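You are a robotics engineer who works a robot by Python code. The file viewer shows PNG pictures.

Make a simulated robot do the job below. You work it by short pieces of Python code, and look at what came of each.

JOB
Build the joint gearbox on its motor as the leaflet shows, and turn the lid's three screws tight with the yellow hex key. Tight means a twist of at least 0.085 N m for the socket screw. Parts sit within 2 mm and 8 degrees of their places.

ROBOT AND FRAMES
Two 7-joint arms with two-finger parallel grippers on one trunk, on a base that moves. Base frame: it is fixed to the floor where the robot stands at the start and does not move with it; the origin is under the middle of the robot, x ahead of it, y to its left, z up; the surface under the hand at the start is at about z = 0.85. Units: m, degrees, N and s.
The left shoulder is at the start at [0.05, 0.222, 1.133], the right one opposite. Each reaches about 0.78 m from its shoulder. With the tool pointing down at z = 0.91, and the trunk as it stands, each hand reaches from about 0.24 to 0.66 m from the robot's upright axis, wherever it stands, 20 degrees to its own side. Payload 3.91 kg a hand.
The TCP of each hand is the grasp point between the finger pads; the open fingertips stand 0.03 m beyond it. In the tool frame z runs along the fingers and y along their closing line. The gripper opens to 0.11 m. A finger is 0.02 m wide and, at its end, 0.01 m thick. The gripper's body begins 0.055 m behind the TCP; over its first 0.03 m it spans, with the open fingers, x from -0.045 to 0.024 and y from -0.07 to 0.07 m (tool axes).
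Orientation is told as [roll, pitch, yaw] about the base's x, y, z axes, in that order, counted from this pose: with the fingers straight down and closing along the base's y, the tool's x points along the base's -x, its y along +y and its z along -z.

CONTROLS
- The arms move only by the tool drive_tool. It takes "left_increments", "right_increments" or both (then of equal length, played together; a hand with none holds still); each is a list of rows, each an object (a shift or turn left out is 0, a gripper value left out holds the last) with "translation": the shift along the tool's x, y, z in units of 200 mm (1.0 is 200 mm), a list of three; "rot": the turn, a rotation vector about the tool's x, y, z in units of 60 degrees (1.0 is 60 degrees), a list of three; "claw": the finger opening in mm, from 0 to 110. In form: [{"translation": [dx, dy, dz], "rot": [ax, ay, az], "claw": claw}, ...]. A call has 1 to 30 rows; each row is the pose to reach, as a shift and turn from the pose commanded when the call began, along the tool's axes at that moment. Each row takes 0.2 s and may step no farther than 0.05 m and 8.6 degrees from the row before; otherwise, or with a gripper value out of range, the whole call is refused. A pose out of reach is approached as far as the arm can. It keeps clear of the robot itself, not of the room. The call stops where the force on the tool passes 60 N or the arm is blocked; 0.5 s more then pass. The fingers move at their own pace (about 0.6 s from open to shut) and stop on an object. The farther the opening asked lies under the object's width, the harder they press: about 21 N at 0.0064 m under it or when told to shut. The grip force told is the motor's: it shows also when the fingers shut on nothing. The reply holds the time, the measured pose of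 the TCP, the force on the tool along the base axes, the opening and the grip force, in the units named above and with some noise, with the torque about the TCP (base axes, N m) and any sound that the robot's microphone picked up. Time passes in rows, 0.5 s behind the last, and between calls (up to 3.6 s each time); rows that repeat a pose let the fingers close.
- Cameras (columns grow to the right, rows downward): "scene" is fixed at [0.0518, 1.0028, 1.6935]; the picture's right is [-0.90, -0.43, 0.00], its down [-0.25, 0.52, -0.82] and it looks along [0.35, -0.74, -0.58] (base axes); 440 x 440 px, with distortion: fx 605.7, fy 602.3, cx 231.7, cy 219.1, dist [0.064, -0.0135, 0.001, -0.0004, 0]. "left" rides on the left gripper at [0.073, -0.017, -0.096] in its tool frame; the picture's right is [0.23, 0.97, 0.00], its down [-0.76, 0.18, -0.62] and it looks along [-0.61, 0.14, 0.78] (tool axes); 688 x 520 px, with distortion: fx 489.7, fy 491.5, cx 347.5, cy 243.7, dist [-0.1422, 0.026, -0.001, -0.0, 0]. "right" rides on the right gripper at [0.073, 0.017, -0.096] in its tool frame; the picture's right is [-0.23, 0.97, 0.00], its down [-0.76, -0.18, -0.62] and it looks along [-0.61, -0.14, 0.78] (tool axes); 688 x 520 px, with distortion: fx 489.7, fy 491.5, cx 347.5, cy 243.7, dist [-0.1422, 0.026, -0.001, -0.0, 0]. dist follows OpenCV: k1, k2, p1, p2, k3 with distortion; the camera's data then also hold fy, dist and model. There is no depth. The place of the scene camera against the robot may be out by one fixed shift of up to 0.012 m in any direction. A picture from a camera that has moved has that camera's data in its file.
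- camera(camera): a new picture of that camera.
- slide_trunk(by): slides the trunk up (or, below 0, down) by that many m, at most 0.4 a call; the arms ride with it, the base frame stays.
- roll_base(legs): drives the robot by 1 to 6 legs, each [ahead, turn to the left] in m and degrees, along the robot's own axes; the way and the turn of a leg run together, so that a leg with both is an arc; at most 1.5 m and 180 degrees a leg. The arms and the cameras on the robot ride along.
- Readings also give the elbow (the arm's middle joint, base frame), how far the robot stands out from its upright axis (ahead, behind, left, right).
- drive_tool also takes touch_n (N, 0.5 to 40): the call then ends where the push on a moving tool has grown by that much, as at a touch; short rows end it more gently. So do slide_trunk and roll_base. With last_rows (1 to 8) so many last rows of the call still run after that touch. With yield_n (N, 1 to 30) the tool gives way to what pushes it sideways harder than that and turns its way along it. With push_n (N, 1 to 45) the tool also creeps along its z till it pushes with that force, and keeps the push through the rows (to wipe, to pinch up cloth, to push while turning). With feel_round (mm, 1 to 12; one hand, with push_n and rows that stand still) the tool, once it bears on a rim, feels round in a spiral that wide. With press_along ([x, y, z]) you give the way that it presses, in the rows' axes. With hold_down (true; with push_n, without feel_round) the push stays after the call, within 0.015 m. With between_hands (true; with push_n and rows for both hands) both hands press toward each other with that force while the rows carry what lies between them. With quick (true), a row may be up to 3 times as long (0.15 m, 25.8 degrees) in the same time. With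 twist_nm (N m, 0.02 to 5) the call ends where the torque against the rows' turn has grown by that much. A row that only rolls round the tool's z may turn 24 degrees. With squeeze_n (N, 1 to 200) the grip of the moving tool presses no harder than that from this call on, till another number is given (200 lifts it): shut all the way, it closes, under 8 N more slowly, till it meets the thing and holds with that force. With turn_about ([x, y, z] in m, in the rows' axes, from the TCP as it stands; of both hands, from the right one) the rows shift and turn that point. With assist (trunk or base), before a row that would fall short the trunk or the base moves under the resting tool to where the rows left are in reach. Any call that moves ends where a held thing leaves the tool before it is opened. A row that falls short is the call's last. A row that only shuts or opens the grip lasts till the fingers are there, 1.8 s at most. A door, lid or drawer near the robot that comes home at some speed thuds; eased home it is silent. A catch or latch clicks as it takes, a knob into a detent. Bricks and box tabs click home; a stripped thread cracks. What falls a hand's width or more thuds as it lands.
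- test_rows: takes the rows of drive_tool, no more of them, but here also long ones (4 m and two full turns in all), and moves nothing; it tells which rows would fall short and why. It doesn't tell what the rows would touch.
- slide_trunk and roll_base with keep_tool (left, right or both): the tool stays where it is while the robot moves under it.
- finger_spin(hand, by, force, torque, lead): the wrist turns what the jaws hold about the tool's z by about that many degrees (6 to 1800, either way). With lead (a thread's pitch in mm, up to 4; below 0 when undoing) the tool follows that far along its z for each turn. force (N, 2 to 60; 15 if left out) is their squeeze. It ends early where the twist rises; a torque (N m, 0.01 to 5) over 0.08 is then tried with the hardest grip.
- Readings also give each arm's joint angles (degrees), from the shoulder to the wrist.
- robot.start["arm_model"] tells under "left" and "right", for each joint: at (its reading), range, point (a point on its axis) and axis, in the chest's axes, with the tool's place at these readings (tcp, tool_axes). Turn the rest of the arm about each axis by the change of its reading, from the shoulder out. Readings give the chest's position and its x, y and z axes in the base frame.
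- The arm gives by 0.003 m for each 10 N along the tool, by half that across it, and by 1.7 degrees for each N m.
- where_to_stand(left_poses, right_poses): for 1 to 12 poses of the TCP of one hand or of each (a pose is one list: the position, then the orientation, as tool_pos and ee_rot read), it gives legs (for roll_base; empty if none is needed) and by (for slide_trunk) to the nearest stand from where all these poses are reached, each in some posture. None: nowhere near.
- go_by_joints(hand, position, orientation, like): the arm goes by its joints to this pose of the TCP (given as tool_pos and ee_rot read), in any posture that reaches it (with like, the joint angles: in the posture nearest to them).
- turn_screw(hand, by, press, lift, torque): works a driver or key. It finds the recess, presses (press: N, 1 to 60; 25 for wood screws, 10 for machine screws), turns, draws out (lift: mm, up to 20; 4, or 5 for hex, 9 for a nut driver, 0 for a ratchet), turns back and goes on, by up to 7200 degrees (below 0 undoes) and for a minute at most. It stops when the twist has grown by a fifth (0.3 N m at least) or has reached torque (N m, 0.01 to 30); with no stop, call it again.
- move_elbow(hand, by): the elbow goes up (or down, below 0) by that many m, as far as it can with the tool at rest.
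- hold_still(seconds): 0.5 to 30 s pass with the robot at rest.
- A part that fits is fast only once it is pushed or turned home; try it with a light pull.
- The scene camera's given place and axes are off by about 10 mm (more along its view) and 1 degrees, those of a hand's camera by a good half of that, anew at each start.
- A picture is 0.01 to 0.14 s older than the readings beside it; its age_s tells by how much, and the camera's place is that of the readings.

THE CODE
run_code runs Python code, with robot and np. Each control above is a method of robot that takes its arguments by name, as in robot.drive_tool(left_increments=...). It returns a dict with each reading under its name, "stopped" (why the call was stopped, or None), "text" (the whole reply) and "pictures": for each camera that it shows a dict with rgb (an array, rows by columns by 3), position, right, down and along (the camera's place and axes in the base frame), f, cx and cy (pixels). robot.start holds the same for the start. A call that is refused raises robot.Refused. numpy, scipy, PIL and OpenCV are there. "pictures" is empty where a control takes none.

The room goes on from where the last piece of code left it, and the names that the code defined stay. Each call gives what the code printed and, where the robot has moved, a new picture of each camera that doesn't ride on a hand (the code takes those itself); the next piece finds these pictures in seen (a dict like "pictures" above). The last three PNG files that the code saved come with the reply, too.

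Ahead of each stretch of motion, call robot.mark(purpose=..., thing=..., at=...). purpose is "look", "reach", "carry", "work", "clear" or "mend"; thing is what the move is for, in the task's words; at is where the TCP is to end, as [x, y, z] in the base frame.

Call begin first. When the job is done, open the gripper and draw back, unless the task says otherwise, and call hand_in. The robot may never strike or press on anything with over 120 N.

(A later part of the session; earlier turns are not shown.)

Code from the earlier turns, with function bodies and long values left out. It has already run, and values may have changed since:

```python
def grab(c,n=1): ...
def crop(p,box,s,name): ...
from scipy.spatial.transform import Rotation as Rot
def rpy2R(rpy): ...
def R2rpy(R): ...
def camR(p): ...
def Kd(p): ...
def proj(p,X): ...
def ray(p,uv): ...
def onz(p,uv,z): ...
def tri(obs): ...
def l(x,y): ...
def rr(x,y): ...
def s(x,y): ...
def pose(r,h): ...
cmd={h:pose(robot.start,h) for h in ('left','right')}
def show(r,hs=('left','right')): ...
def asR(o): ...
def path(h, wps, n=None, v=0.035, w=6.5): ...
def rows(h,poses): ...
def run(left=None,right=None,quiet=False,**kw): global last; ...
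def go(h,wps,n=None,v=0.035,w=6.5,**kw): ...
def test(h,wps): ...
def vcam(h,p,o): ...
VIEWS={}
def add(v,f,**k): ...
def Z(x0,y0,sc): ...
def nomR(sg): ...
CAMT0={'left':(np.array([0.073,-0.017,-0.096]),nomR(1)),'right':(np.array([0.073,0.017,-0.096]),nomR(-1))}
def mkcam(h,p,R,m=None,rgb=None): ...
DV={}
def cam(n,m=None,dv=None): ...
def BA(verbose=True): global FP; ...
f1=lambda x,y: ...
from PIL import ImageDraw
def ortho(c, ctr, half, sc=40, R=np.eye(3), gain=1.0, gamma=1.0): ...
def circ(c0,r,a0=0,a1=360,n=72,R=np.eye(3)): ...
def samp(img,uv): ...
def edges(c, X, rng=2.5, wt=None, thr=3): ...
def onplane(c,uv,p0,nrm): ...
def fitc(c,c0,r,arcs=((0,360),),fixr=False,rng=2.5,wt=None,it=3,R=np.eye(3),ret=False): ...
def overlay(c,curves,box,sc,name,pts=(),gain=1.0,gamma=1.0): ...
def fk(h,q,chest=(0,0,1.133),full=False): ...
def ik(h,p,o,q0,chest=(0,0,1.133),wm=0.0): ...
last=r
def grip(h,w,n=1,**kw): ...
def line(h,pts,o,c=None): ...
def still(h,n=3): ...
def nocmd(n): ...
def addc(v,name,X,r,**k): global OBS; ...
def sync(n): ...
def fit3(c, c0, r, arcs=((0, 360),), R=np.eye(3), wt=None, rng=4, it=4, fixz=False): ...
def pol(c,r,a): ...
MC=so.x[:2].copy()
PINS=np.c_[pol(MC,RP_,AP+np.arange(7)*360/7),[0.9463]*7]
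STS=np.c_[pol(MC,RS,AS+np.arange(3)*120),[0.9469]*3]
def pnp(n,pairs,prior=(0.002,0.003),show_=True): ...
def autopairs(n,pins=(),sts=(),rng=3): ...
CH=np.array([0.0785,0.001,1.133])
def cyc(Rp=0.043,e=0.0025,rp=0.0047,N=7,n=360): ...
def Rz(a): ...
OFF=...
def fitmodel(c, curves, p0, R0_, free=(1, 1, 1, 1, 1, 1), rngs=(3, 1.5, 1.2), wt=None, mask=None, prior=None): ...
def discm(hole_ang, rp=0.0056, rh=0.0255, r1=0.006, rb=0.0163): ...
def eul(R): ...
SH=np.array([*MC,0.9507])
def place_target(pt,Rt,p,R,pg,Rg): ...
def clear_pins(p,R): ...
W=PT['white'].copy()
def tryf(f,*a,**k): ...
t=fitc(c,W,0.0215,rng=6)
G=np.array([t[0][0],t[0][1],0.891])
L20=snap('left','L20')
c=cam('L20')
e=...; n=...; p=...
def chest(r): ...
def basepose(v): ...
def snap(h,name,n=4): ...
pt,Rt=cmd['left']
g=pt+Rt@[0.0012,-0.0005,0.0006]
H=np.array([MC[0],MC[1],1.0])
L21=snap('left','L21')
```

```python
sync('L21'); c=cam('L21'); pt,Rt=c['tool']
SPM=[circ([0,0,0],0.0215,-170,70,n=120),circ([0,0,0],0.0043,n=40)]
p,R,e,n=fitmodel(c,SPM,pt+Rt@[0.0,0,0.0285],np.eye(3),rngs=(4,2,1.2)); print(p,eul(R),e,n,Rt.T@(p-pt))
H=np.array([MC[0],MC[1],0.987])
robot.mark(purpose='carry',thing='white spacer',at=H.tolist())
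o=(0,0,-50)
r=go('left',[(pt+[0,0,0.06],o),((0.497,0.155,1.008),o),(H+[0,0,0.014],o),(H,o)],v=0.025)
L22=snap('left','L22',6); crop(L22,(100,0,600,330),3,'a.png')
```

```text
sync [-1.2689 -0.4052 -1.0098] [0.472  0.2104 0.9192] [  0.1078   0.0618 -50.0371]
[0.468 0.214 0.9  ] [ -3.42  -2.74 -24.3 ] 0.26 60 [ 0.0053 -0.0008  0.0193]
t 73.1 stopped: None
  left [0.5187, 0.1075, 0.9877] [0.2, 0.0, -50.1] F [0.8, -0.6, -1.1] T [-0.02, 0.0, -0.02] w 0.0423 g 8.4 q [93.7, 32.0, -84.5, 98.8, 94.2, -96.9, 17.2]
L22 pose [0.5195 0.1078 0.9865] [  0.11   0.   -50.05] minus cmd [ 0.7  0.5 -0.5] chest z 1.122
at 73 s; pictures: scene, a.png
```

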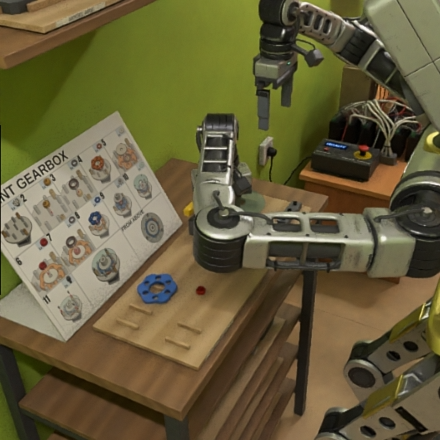

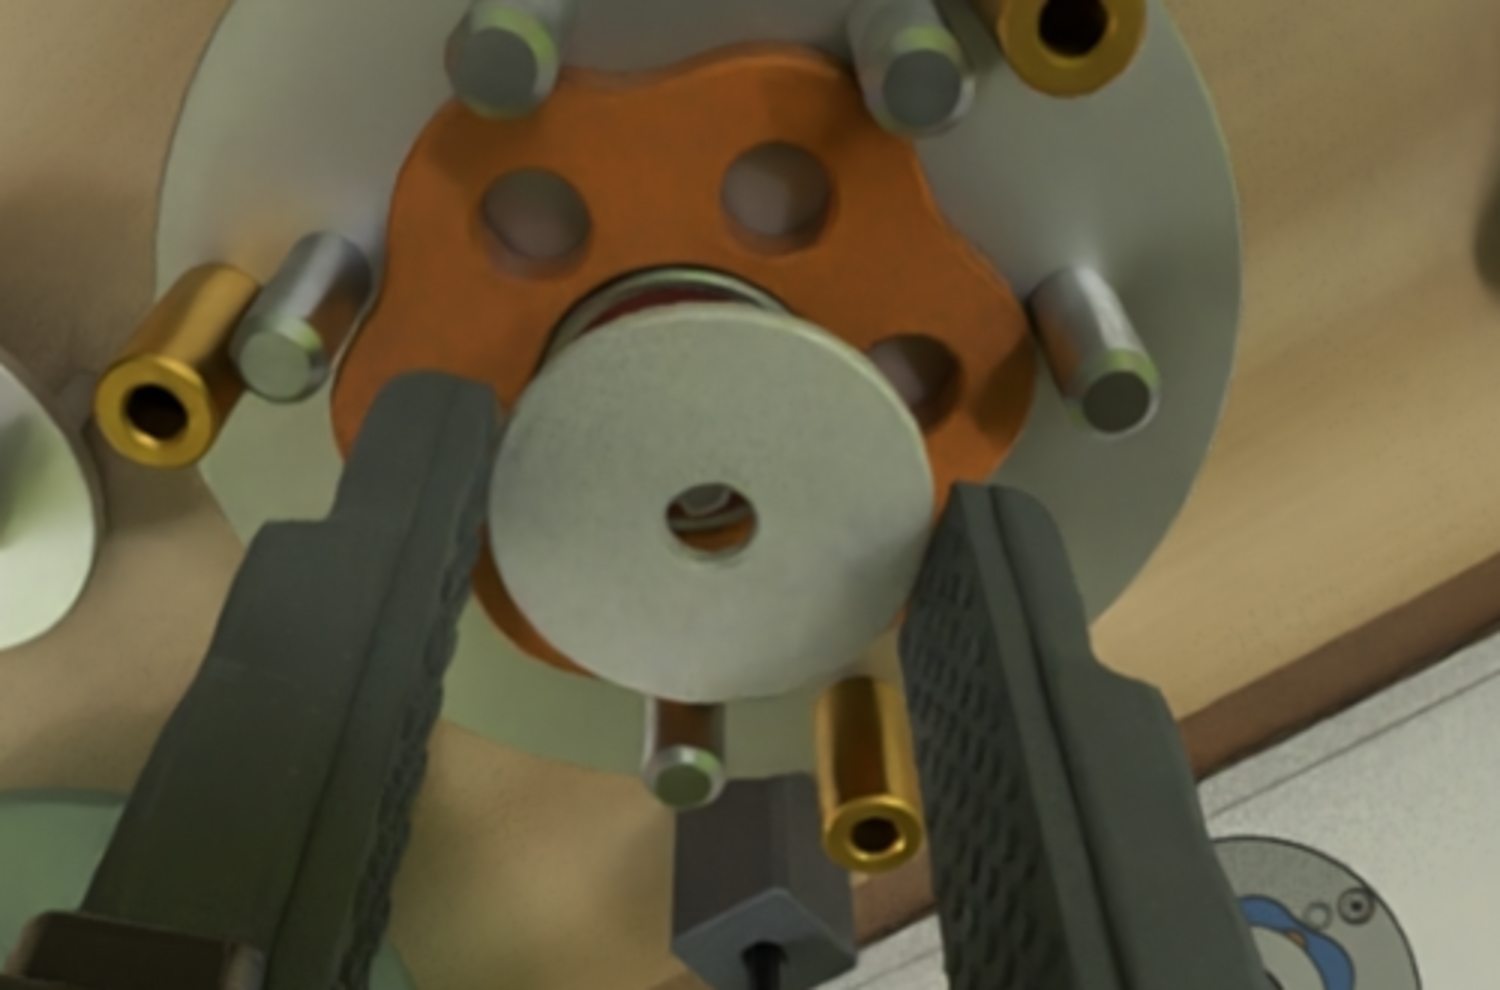

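```python
z=Z(100,0,3)
c=pnp('L22',[(STS[2],z(157,412)),(PINS[4],z(277,364)),(PINS[3],z(497,66)),(PINS[2],z(923,88)),(STS[1],z(1072,22)),(PINS[1],z(1116,402)),(PINS[6],z(683,783)),(STS[0],z(874,832))])
pt,Rt=c['tool']
SPM=[circ([0,0,0],0.0215,-160,60,n=120),circ([0,0,0],0.0043,n=40)]
p,R,e,n=fitmodel(c,SPM,pt+Rt@[0.0,0,0.0287],np.eye(3),free=(1,1,1,0,0,0),rngs=(3,1.5,1.2)); print(p,eul(R),e,n,Rt.T@(p-pt))
for zt in (0.028,0.0287):
    t=fitc(c,pt+Rt@[0,0,zt],0.0215,[(-130,30)],rng=3); t2=fitc(c,pt+Rt@[0,0,zt],0.0043,[(50,210)],rng=3); print(t,Rt.T@(t[0]-pt),t2,Rt.T@(t2[0]-pt))
overlay(c,[p+C@R.T for C in SPM]+[circ(SH,0.003),circ(SH-[0,0,.001],0.004)],(250,90,430,250),7,'a.png')
```

```text
L22 pnp [0.52   0.1083 0.9866] [  0.12  -0.13 -49.94] res [-0.1 -0.1 -0.1 -0.1  0.4  0.4 -0.8 -0.1  0.3  0.1 -0.3 -0.6  0.2  0.   0.1  0.8] rd-true [-1.3 -0.8  1.1]
[0.5208 0.1078 0.9565] [0. 0. 0.] 0.3 133 [-0.0009  0.0002  0.0301]
(array([0.5198, 0.1086, 0.9586]), np.float64(0.02129417067191396), 0.161, 38) [0.0005 0.     0.028 ] (array([0.5198, 0.1088, 0.9586]), np.float64(0.004501258952161181), 0.067, 40) [0.0005 0.0002 0.028 ]
(array([0.5201, 0.1084, 0.9579]), np.float64(0.021418536702712494), 0.165, 38) [0.     0.0001 0.0287] (array([0.5201, 0.1085, 0.9579]), np.float64(0.004524073045387153), 0.067, 40) [0.0001 0.0002 0.0287]
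at 73 s; pictures: a.png
```

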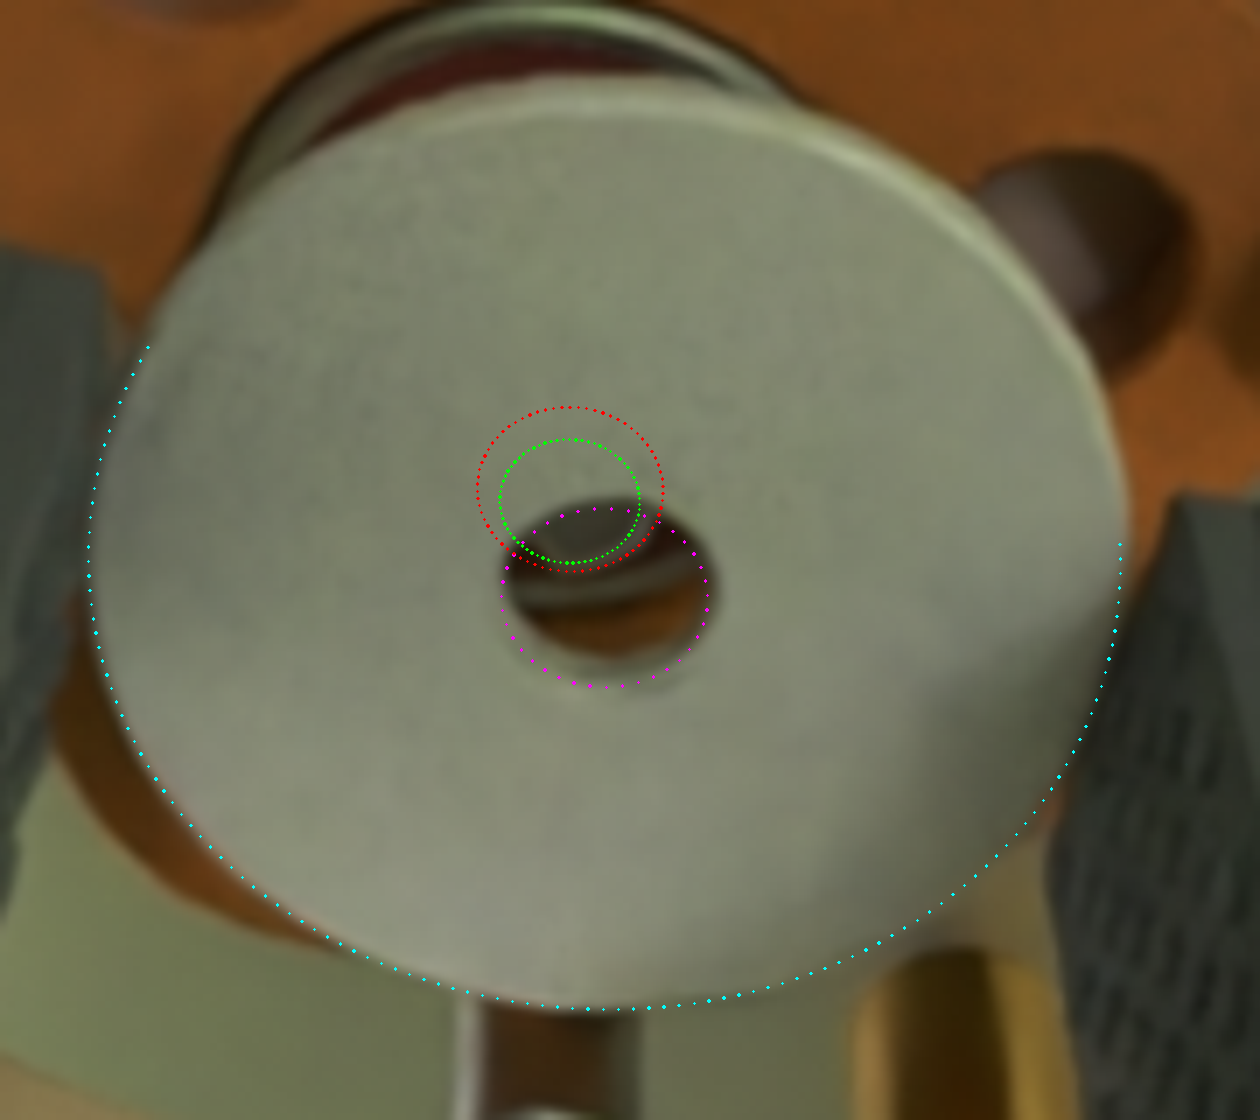

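```python
cmd['left']=(pt.copy(),Rt.copy())
SO=np.array([0.0003,0.0001,0.0283])
tR=rpy2R([0,0,-50]); tp=np.array([MC[0],MC[1],0.9507+0.0032])-tR@SO
r=go('left',[(tp,tR)],n=3)
L23=snap('left','L23',6)
def auto(n,pins,sts,rng=3):
    DV.setdefault(n,np.zeros(6))
    for k in range(3): c=pnp(n,autopairs(n,pins,sts,rng if k==0 else 2),show_=k==2)
    return c
DV['L23']=DV['L22'].copy()
c=auto('L23',(1,2,3,6),(0,1,2)); pt,Rt=c['tool']
t2=fitc(c,pt+Rt@SO,0.0045,[(50,210)],rng=3); print(t2,(t2[0][:2]-MC)*1e3)
overlay(c,[circ(pt+Rt@SO,0.0045),circ(SH,0.003)]+[circ(q,0.0036) for q in PINS]+[circ(q,0.0028) for q in STS],(120,0,520,300),3.5,'a.png')
crop(L23,(305,140,370,205),12,'b.png')
```

```text
t 74.0 stopped: None
  left [0.5184, 0.107, 0.9835] [-0.4, 0.2, -50.0] F [0.0, -0.4, 0.5] T [-0.03, -0.02, -0.02] w 0.0423 g 8.5 q [93.2, 31.9, -84.5, 98.9, 94.2, -96.6, 17.2]
L23 pose [0.5187 0.1065 0.9828] [ -0.41   0.14 -50.07] minus cmd [-0.2 -0.5  0.6] chest z 1.122
L23 pnp [0.5189 0.107  0.9827] [ -0.44   0.1  -49.95] res [-0.1 -0.1 -0.4 -0.   0.2 -0.1  0.1 -0.5  0.2  0.4  0.1  0.1 -0.2  0.2] rd-true [-0.5  0.   0.8]
(array([0.5185, 0.1074, 0.9544]), np.float64(0.004459348358396621), 0.069, 40) [-0.2904  0.0845]
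at 74 s; pictures: scene, a.png, b.png
```

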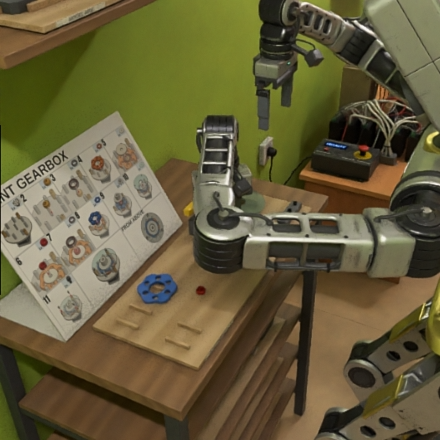

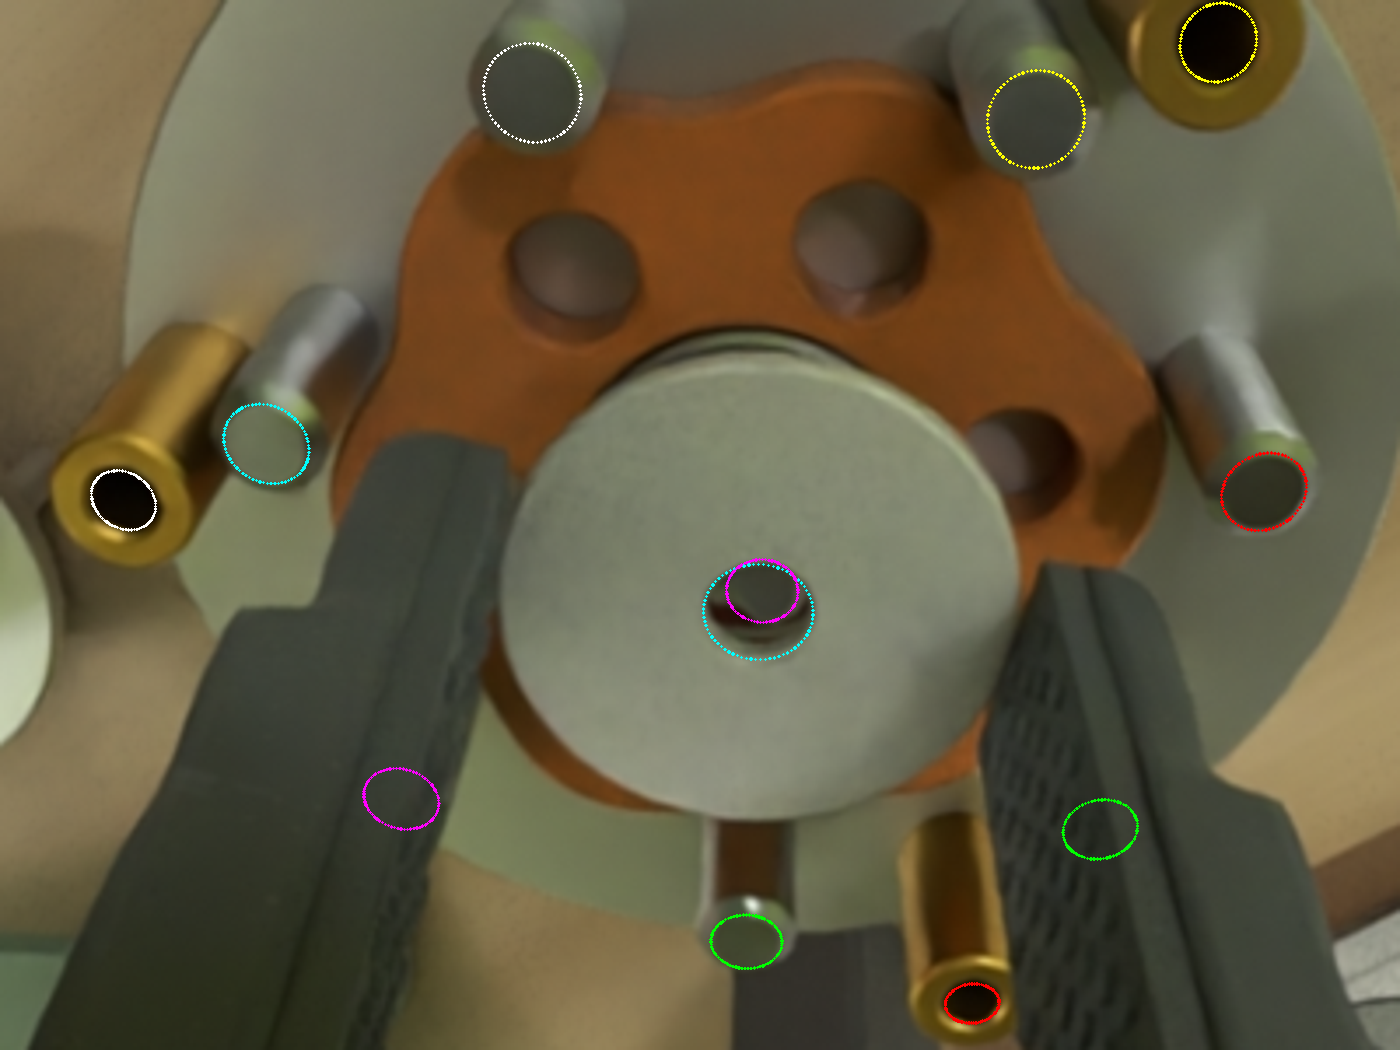

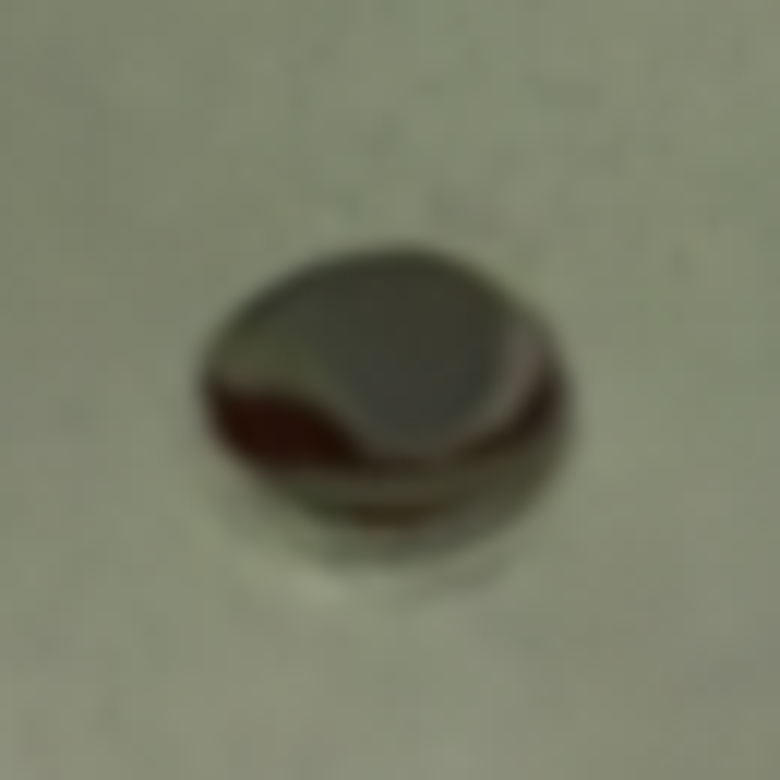

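```python
cmd['left']=(pt.copy(),Rt.copy())
T=pt+[0.0004,-0.0001,0]
robot.mark(purpose='carry',thing='white spacer',at=[T[0],T[1],0.9612])
r=run(left=line('left',[(T[0],T[1],z) for z in (0.981,0.979,0.976,0.972,0.968,0.9645,0.9622,0.9612)],Rt),touch_n=4)
L24=snap('left','L24',4); crop(L24,(100,0,600,330),2.5,'a.png')
```

```text
t 75.8 stopped: None
  left [0.5187, 0.107, 0.9634] [-0.4, 0.3, -50.0] F [0.8, 0.8, 0.8] T [0.01, 0.03, 0.0] w 0.0423 g 8.6 q [91.6, 32.1, -86.7, 99.2, 92.4, -93.9, 17.2]
L24 pose [0.519  0.1067 0.9619] [ -0.38   0.21 -50.06] minus cmd [-0.3 -0.2  0.7] chest z 1.1239
at 76 s; pictures: scene, a.png
```

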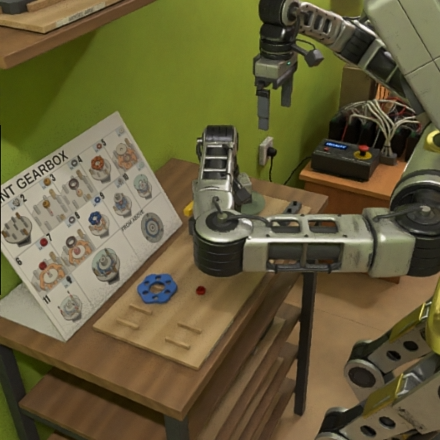

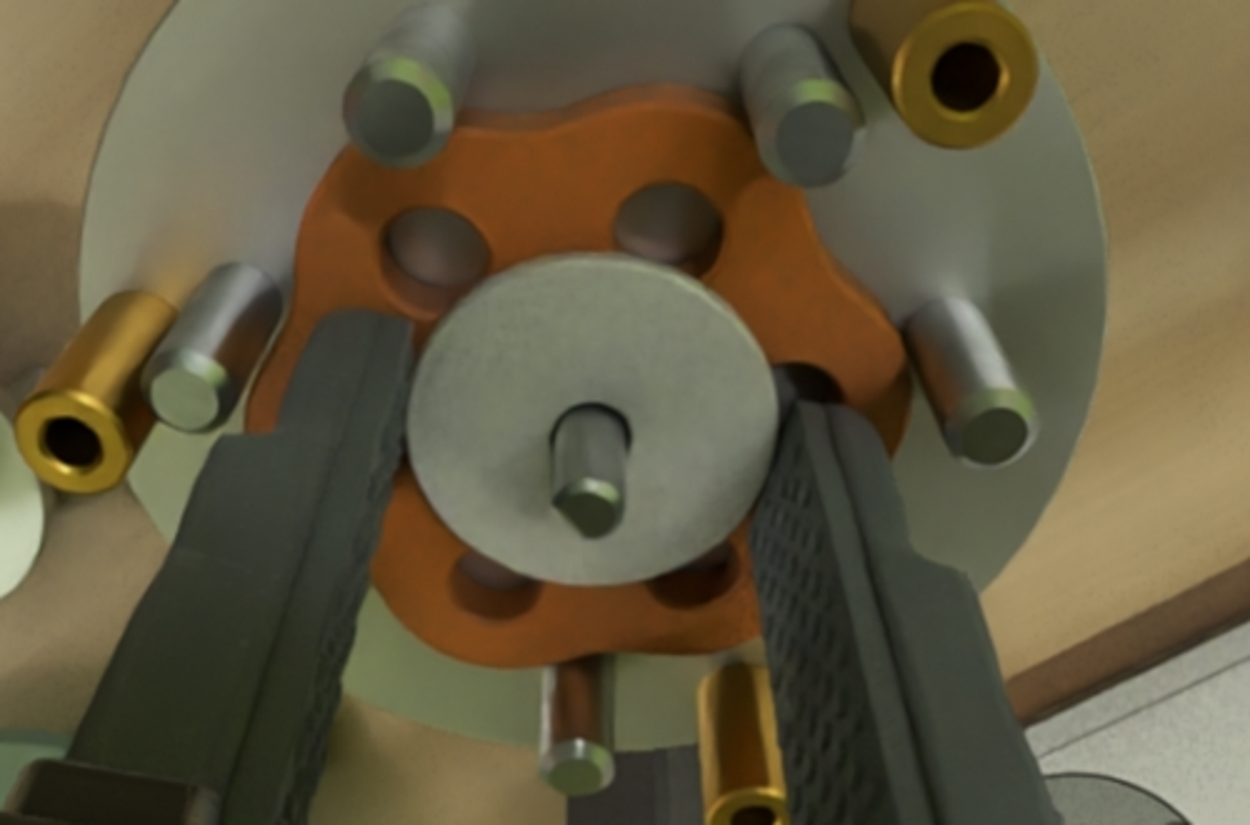

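```python
c=cam('L3'); t=fitc(c,[0.5183,0.214,0.867],0.0098,[(-180,-30)],rng=3,fixr=True); print(t); RC=t[0].copy()
robot.mark(purpose='clear',thing='white spacer',at=(cmd['left'][0]+[0,0,0.035]).tolist())
r=grip('left',48,squeeze_n=200)
p=cmd['left'][0].copy()
G=np.array([RC[0],RC[1],0.8925])
robot.mark(purpose='reach',thing='red cam',at=(G+[0,0,0.03]).tolist())
r=go('left',[(p+[0,0,0.033],(0,0,-52),48),((0.518,0.19,0.997),(0,0,-85),38),(G+[0,0,0.065],(0,0,-100),32),(G+[0,0,0.028],(0,0,-100),32)],v=0.03)
L25=snap('left','L25'); crop(L25,(100,0,600,330),2.5,'a.png')
c=cam('L25'); ortho(c,[RC[0],RC[1],0.868],0.015,36,gamma=0.7).save('b.png')
```

```text
(array([0.5179, 0.2129, 0.867 ]), 0.0098, 0.259, 37)
t 76.6 stopped: None
  left [0.5186, 0.107, 0.9635] [-0.4, 0.2, -50.0] F [-0.3, -0.7, -0.7] T [-0.01, -0.04, 0.0] w 0.0482 g 0.1 q [91.6, 32.1, -86.7, 99.3, 92.4, -93.8, 17.2]
t 79.6 stopped: None
  left [0.5161, 0.213, 0.9227] [-0.1, 0.1, -100.0] F [0.3, -0.6, -1.0] T [0.0, -0.03, 0.0] w 0.0325 g 0.1 q [84.4, 49.6, -85.7, 104.6, 86.5, -91.1, -45.2]
L25 pose [0.5171 0.2131 0.9209] [ -0.15   0.15 -99.99] minus cmd [-0.8  0.1  0.4] chest z 1.1246
at 80 s; pictures: scene, a.png, b.png
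```

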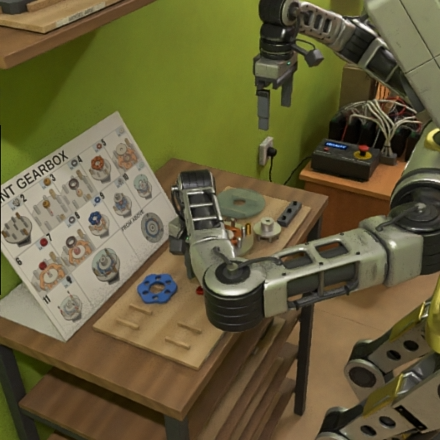

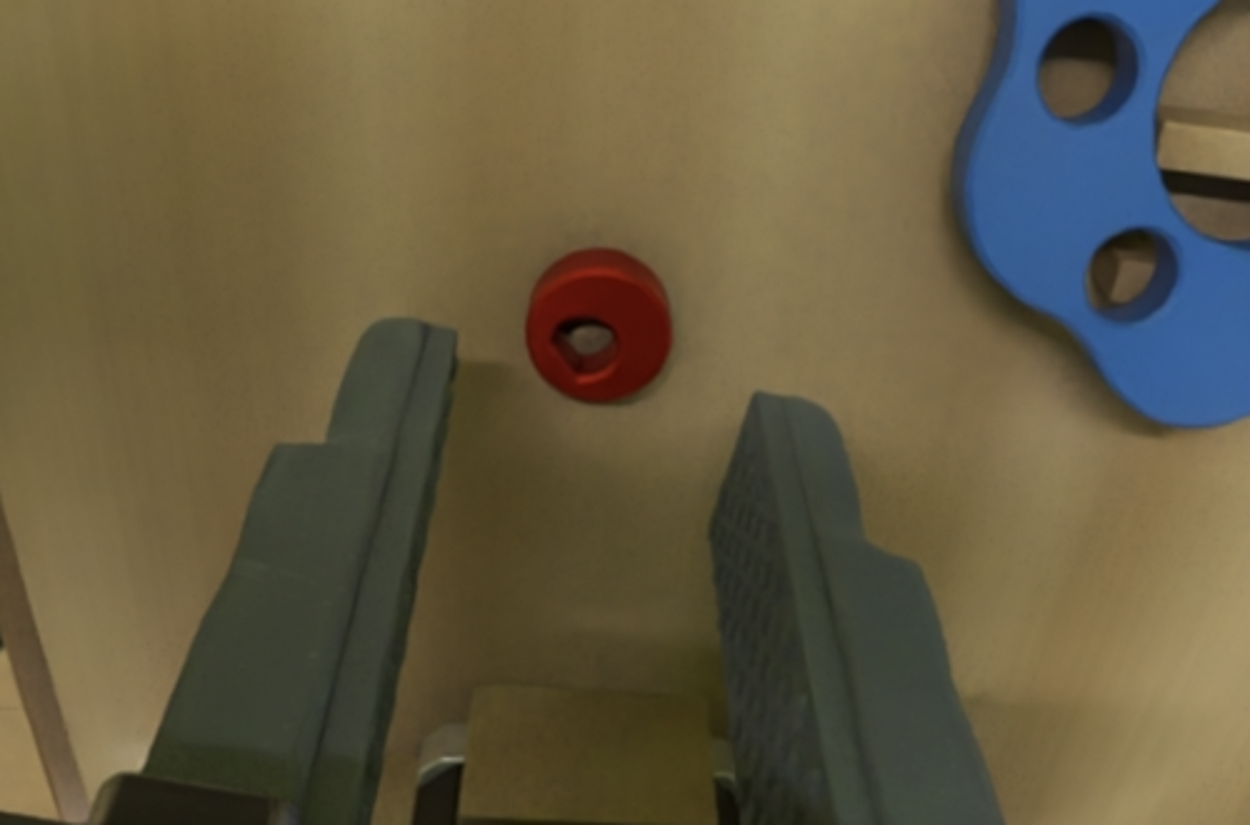

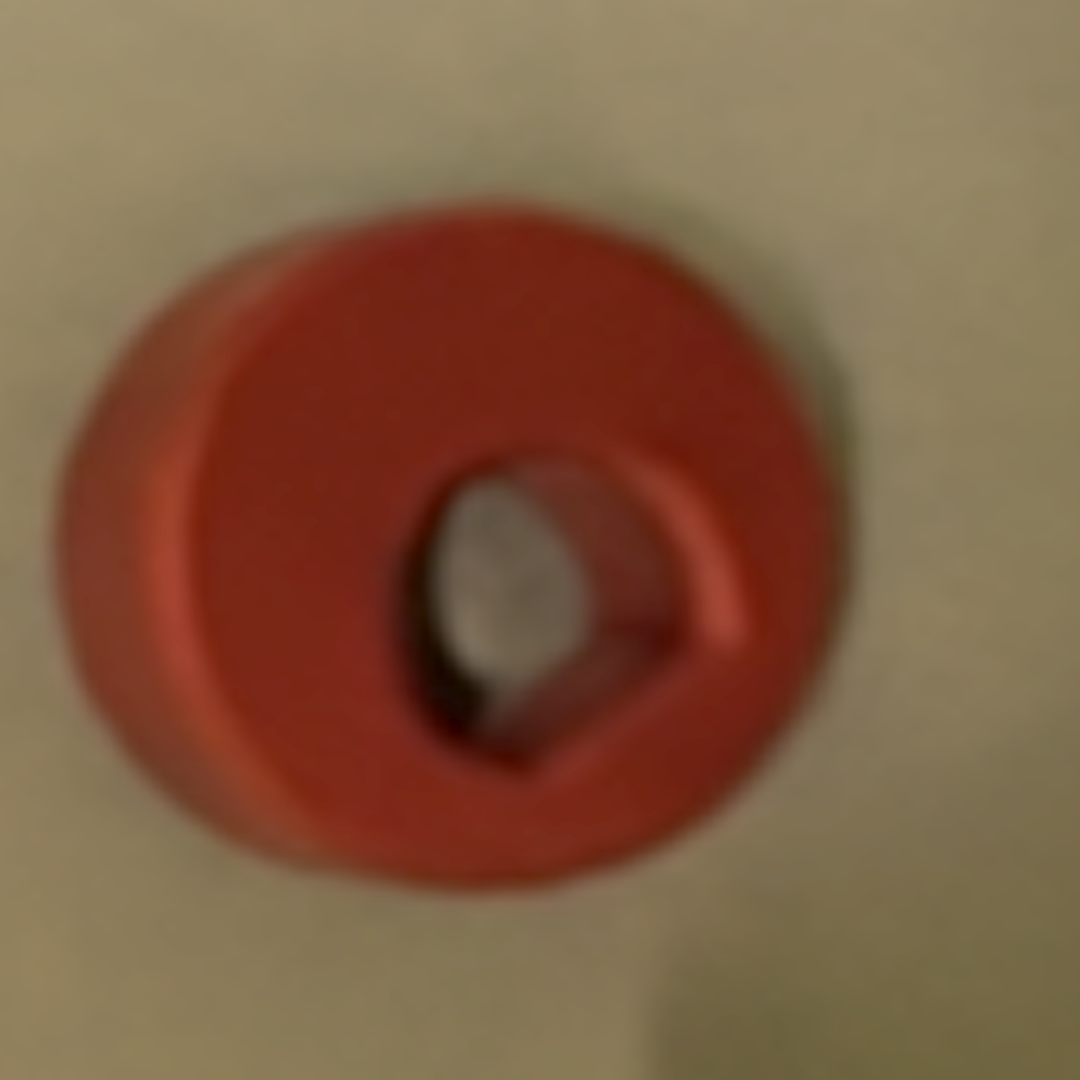

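```python
sync('L25')
G=np.array([0.5177,0.2137,0.8922])
robot.mark(purpose='reach',thing='red cam',at=G.tolist())
r=run(left=line('left',[(G[0],G[1],z) for z in (0.912,0.903,0.897,0.8935,0.8922)],(0,0,-100)),touch_n=5)
L26=snap('left','L26')
c=cam('L26'); pt,Rt=c['tool']; ortho(c,pt+Rt@[0,0,0.024],0.015,36,gamma=0.7).save('b.png')
r=grip('left',0)
o=(0,0,-48)
H=np.array([MC[0],MC[1]+0.0025,0.988])
robot.mark(purpose='carry',thing='red cam',at=H.tolist())
p=cmd['left'][0].copy()
r=go('left',[(p+[0,0,0.07],(0,0,-92)),((0.518,0.16,1.008),(0,0,-65)),(H+[0,0,0.014],o),(H,o)],v=0.028)
L27=snap('left','L27',6); crop(L27,(100,0,600,330),3,'a.png')
```

```text
sync [-0.8034  0.1424  0.3919] [0.5171 0.2131 0.9209] [ -0.1454   0.1486 -99.9932]
t 81.3 stopped: None
  left [0.5173, 0.2143, 0.8915] [-0.1, 0.1, -99.9] F [0.4, -0.1, 0.1] T [0.03, -0.02, 0.0] w 0.0325 g 0.0 q [81.1, 49.2, -87.1, 103.7, 83.5, -87.8, -45.5]
L26 pose [0.5179 0.2131 0.8912] [ -0.11   0.1  -99.94] minus cmd [ 0.2 -0.6 -1. ] chest z 1.1271
t 81.9 stopped: None
  left [0.5177, 0.2123, 0.8938] [-0.1, 0.1, -99.9] F [0.0, -0.8, 0.1] T [-0.01, 0.0, -0.02] w 0.0185 g 21.0 q [81.1, 49.3, -87.0, 103.9, 83.5, -87.9, -45.4]
t 84.9 stopped: None
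  left [0.5193, 0.1079, 0.9891] [0.3, -0.1, -47.9] F [0.7, -0.5, 0.1] T [0.01, -0.01, -0.01] w 0.0183 g 21.2 q [91.5, 32.1, -82.9, 99.2, 92.3, -97.7, 19.3]
L27 pose [0.5196 0.1088 0.9877] [  0.28   0.03 -47.93] minus cmd [ 0.8 -1.  -0.3] chest z 1.1295
at 85 s; pictures: scene, b.png, a.png
```

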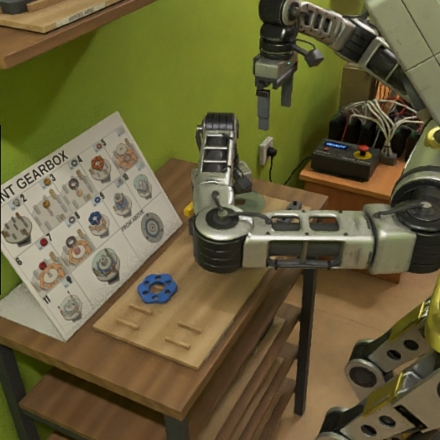

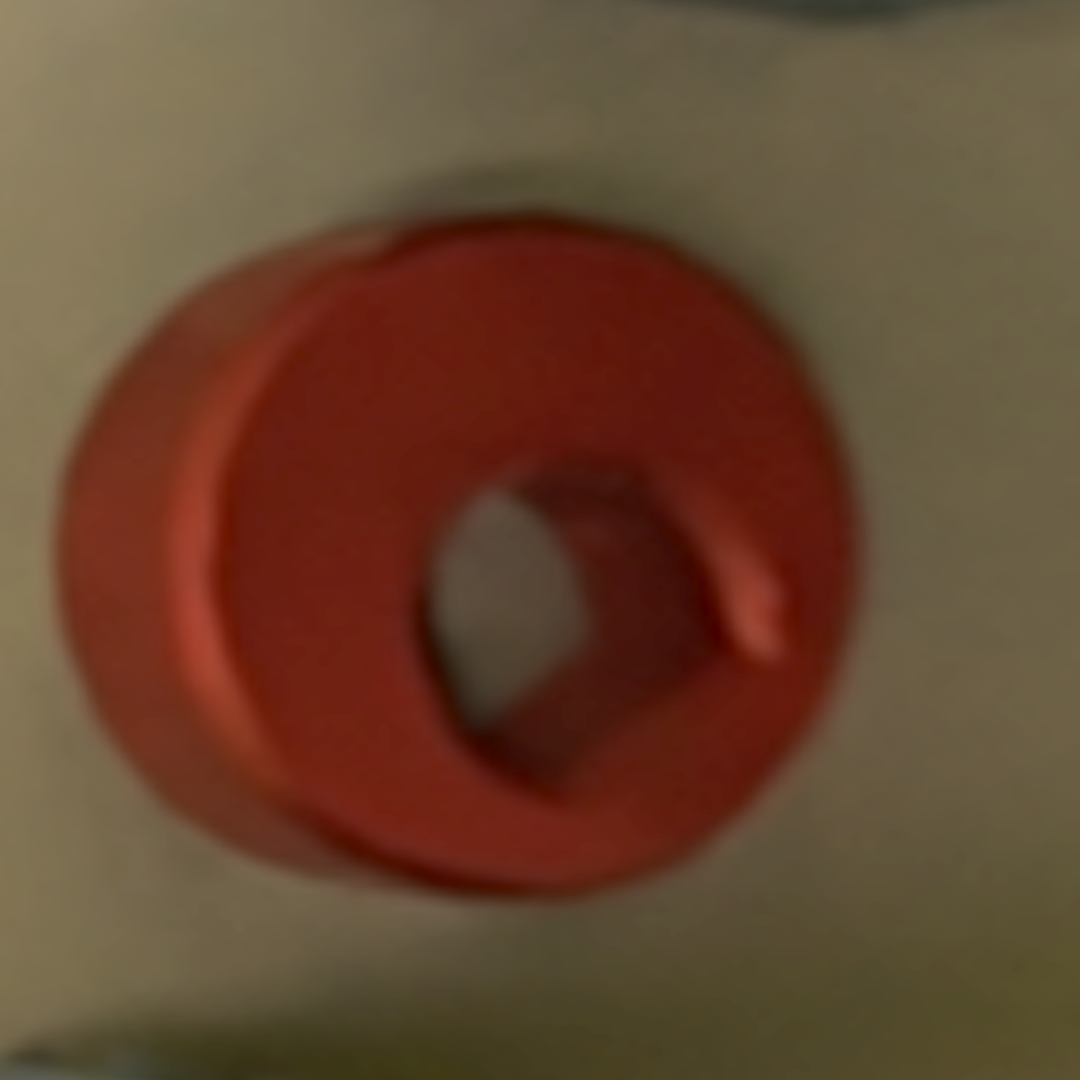

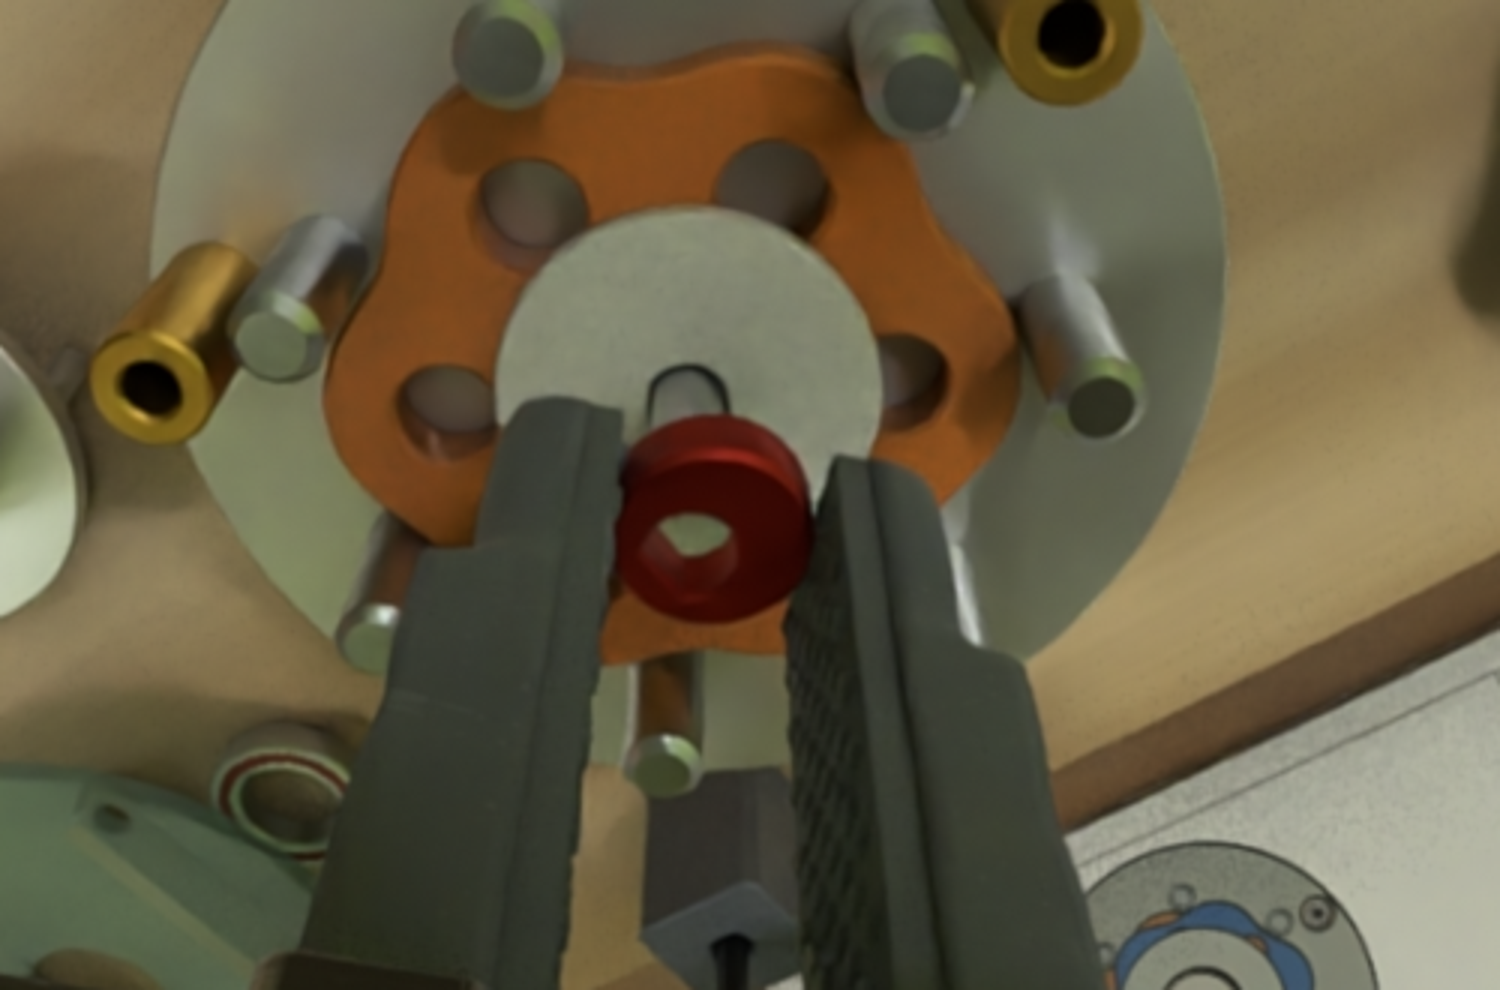

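```python
DV['L27']=DV['L23'].copy()
c=auto('L27',(1,2,3,4,6),(1,2),4); pt,Rt=c['tool']
for zt in (0.023,0.024,0.025):
    t=fitc(c,pt+Rt@[0,0,zt],0.009,[(-85,-15),(95,165)],rng=2); b=fitc(c,pt+Rt@[0,0,zt+0.0065],0.0097,[(70,190)],rng=3); print(zt,t,Rt.T@(t[0]-pt),b[1],Rt.T@(b[0]-pt))
I=ortho(c,pt+Rt@[0,0,0.024],0.012,45,gain=2.0,gamma=0.7); D=ImageDraw.Draw(I)
for X in circ([*MC,pt[2]-0.024],0.0043): u=I.to(X); D.ellipse([u[0]-1.5,u[1]-1.5,u[0]+1.5,u[1]+1.5],fill='cyan')
I.save('a.png')
ortho(cam('L23'),SH,0.007,60,gain=1.7).save('b.png')
DV['L24']=DV['L23'].copy(); c2=auto('L24',(1,2,3,4,6),(1,2),4); ortho(c2,SH,0.007,60,gain=1.7).save('c.png')
```

```text
L27 pnp [0.5204 0.1092 0.9882] [  0.25   0.05 -47.89] res [-0.   0.1 -0.3 -0.   0.1  0.   0.1 -0.9  0.3 -0.1  0.2  0.1 -0.4  0.5] rd-true [-1.1 -1.3  0.9]
0.023 (array([0.5077, 0.1145, 0.9652]), np.float64(0.022312824152647723), 0.21, 4) [ 0.0124 -0.0059  0.023 ] 0.009333668487702264 [ 0.0021 -0.0001  0.0295]
0.024 (array([0.5201, 0.11  , 0.9642]), np.float64(0.008999873207565484), 0.106, 34) [0.0008 0.0003 0.024 ] 0.009343120592720086 [0.0016 0.0001 0.0305]
0.025 (array([0.5206, 0.1096, 0.9632]), np.float64(0.009079485882888308), 0.109, 34) [0.0002 0.0004 0.025 ] 0.009388183626653133 [0.0011 0.0002 0.0315]
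L24 pnp [0.5196 0.1068 0.9618] [ -0.44   0.22 -49.95] res [-0.1  0.1 -0.4  0.1  0.1 -0.1  0.3 -0.2  0.2 -0.1  0.2 -0.1 -0.4  0.4] rd-true [-0.9  0.2  1.6]
at 85 s; pictures: a.png, b.png, c.png
```

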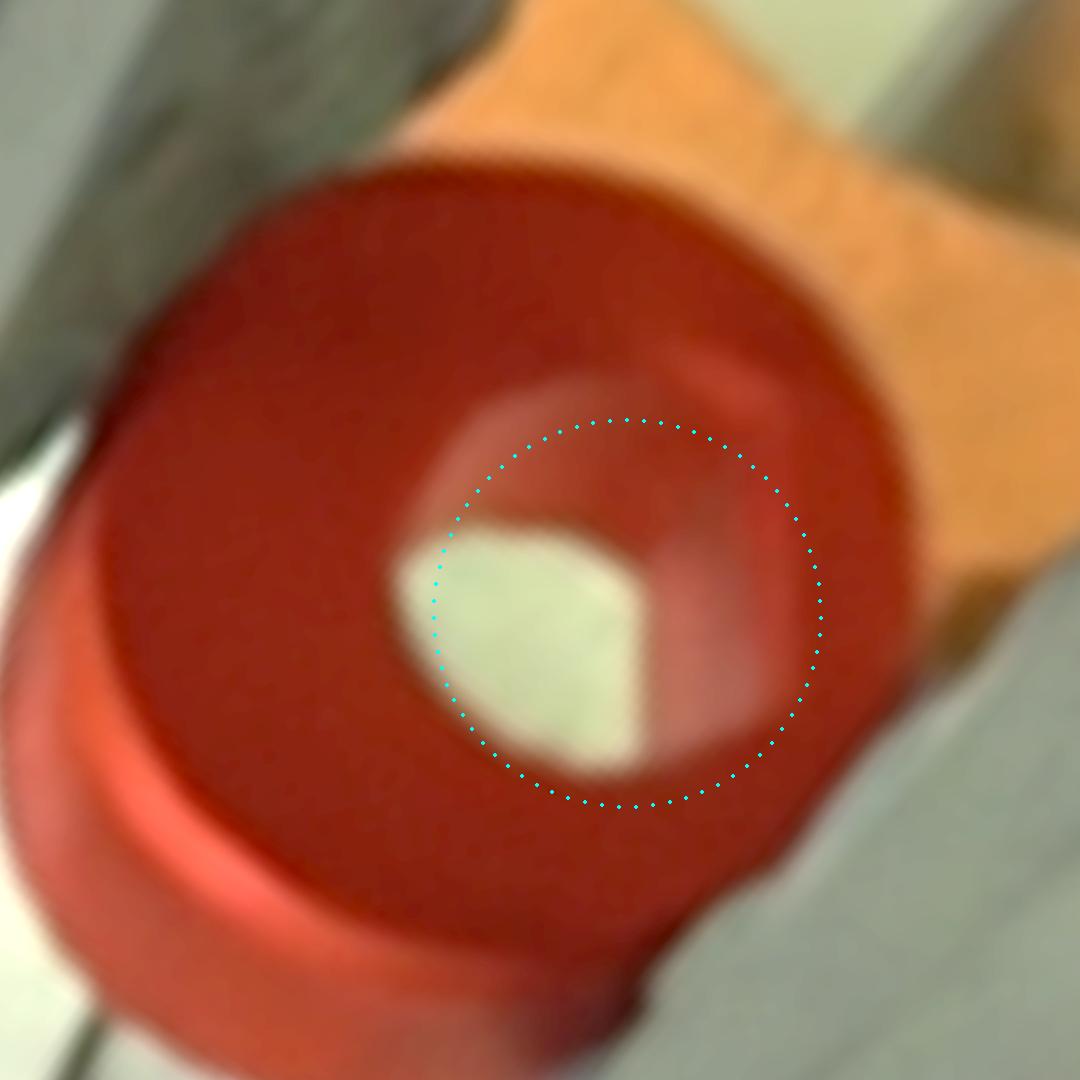

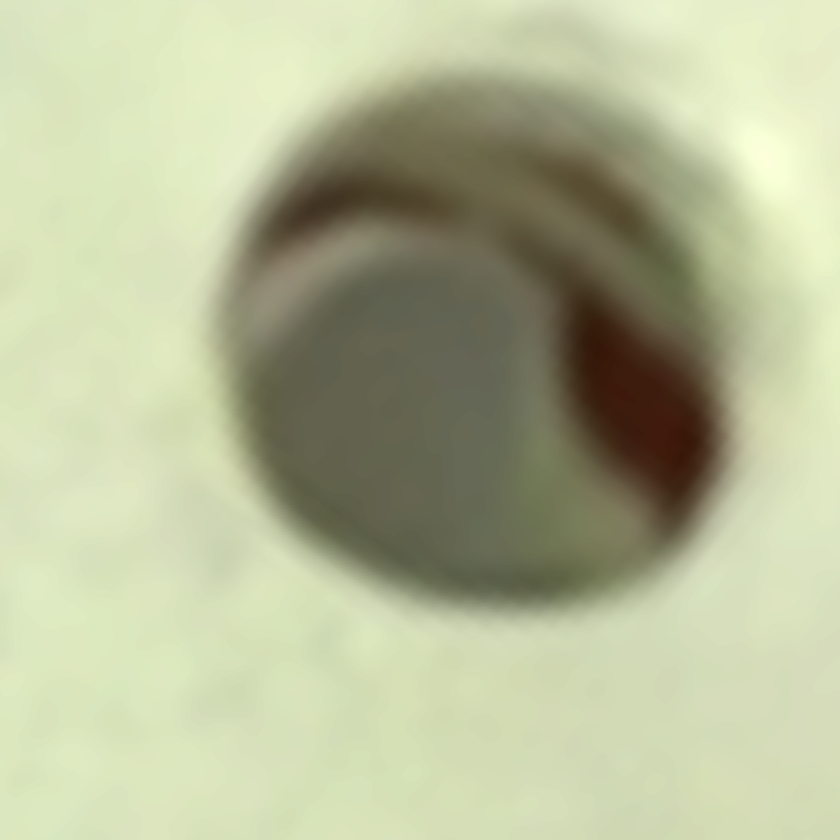

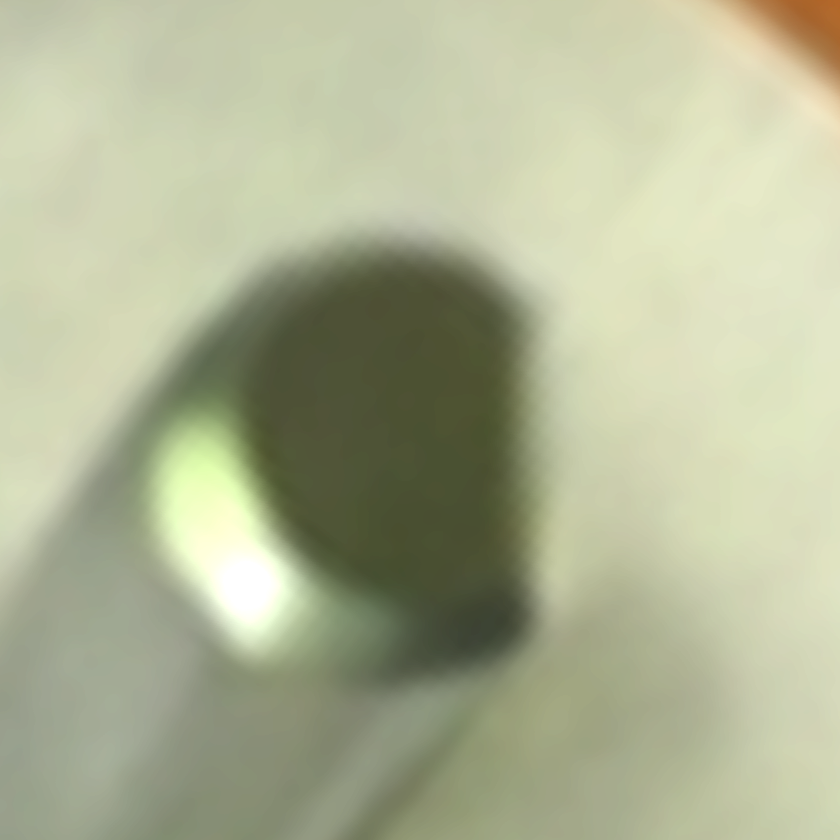

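```python
cmd['left']=(pt.copy(),Rt.copy())
tR=rpy2R([0,0,-48.3]); off=Rt.T@(np.array([0.5201,0.1075,pt[2]-0.028])-pt)
T=np.array([MC[0],MC[1],0])-tR@off
robot.mark(purpose='carry',thing='red cam',at=[T[0],T[1],0.9635])
r=run(left=line('left',[(T[0],T[1],z) for z in (0.9862,0.984,0.982,0.980,0.978,0.975,0.971,0.967,0.9645,0.9632)],tR),touch_n=5)
L28=snap('left','L28',4); crop(L28,(100,0,600,330),2.5,'a.png')
```

```text
t 87.8 stopped: stopped in row 10 (left hand): the force on the tool changed by as much as was asked; the commanded pose now lies on the row's line, as far along as the tool got
  left [0.5174, 0.1088, 0.9644] [0.2, -0.4, -48.4] F [2.7, -0.1, 0.6] T [0.02, -0.1, 0.0] w 0.0183 g 20.9 q [88.8, 32.7, -83.9, 100.4, 89.6, -95.2, 19.2]
L28 pose [0.5181 0.1088 0.9644] [  0.24  -0.4  -48.42] minus cmd [ 0.7 -0.  -0. ] chest z 1.1315
at 88 s; pictures: scene, a.png
```

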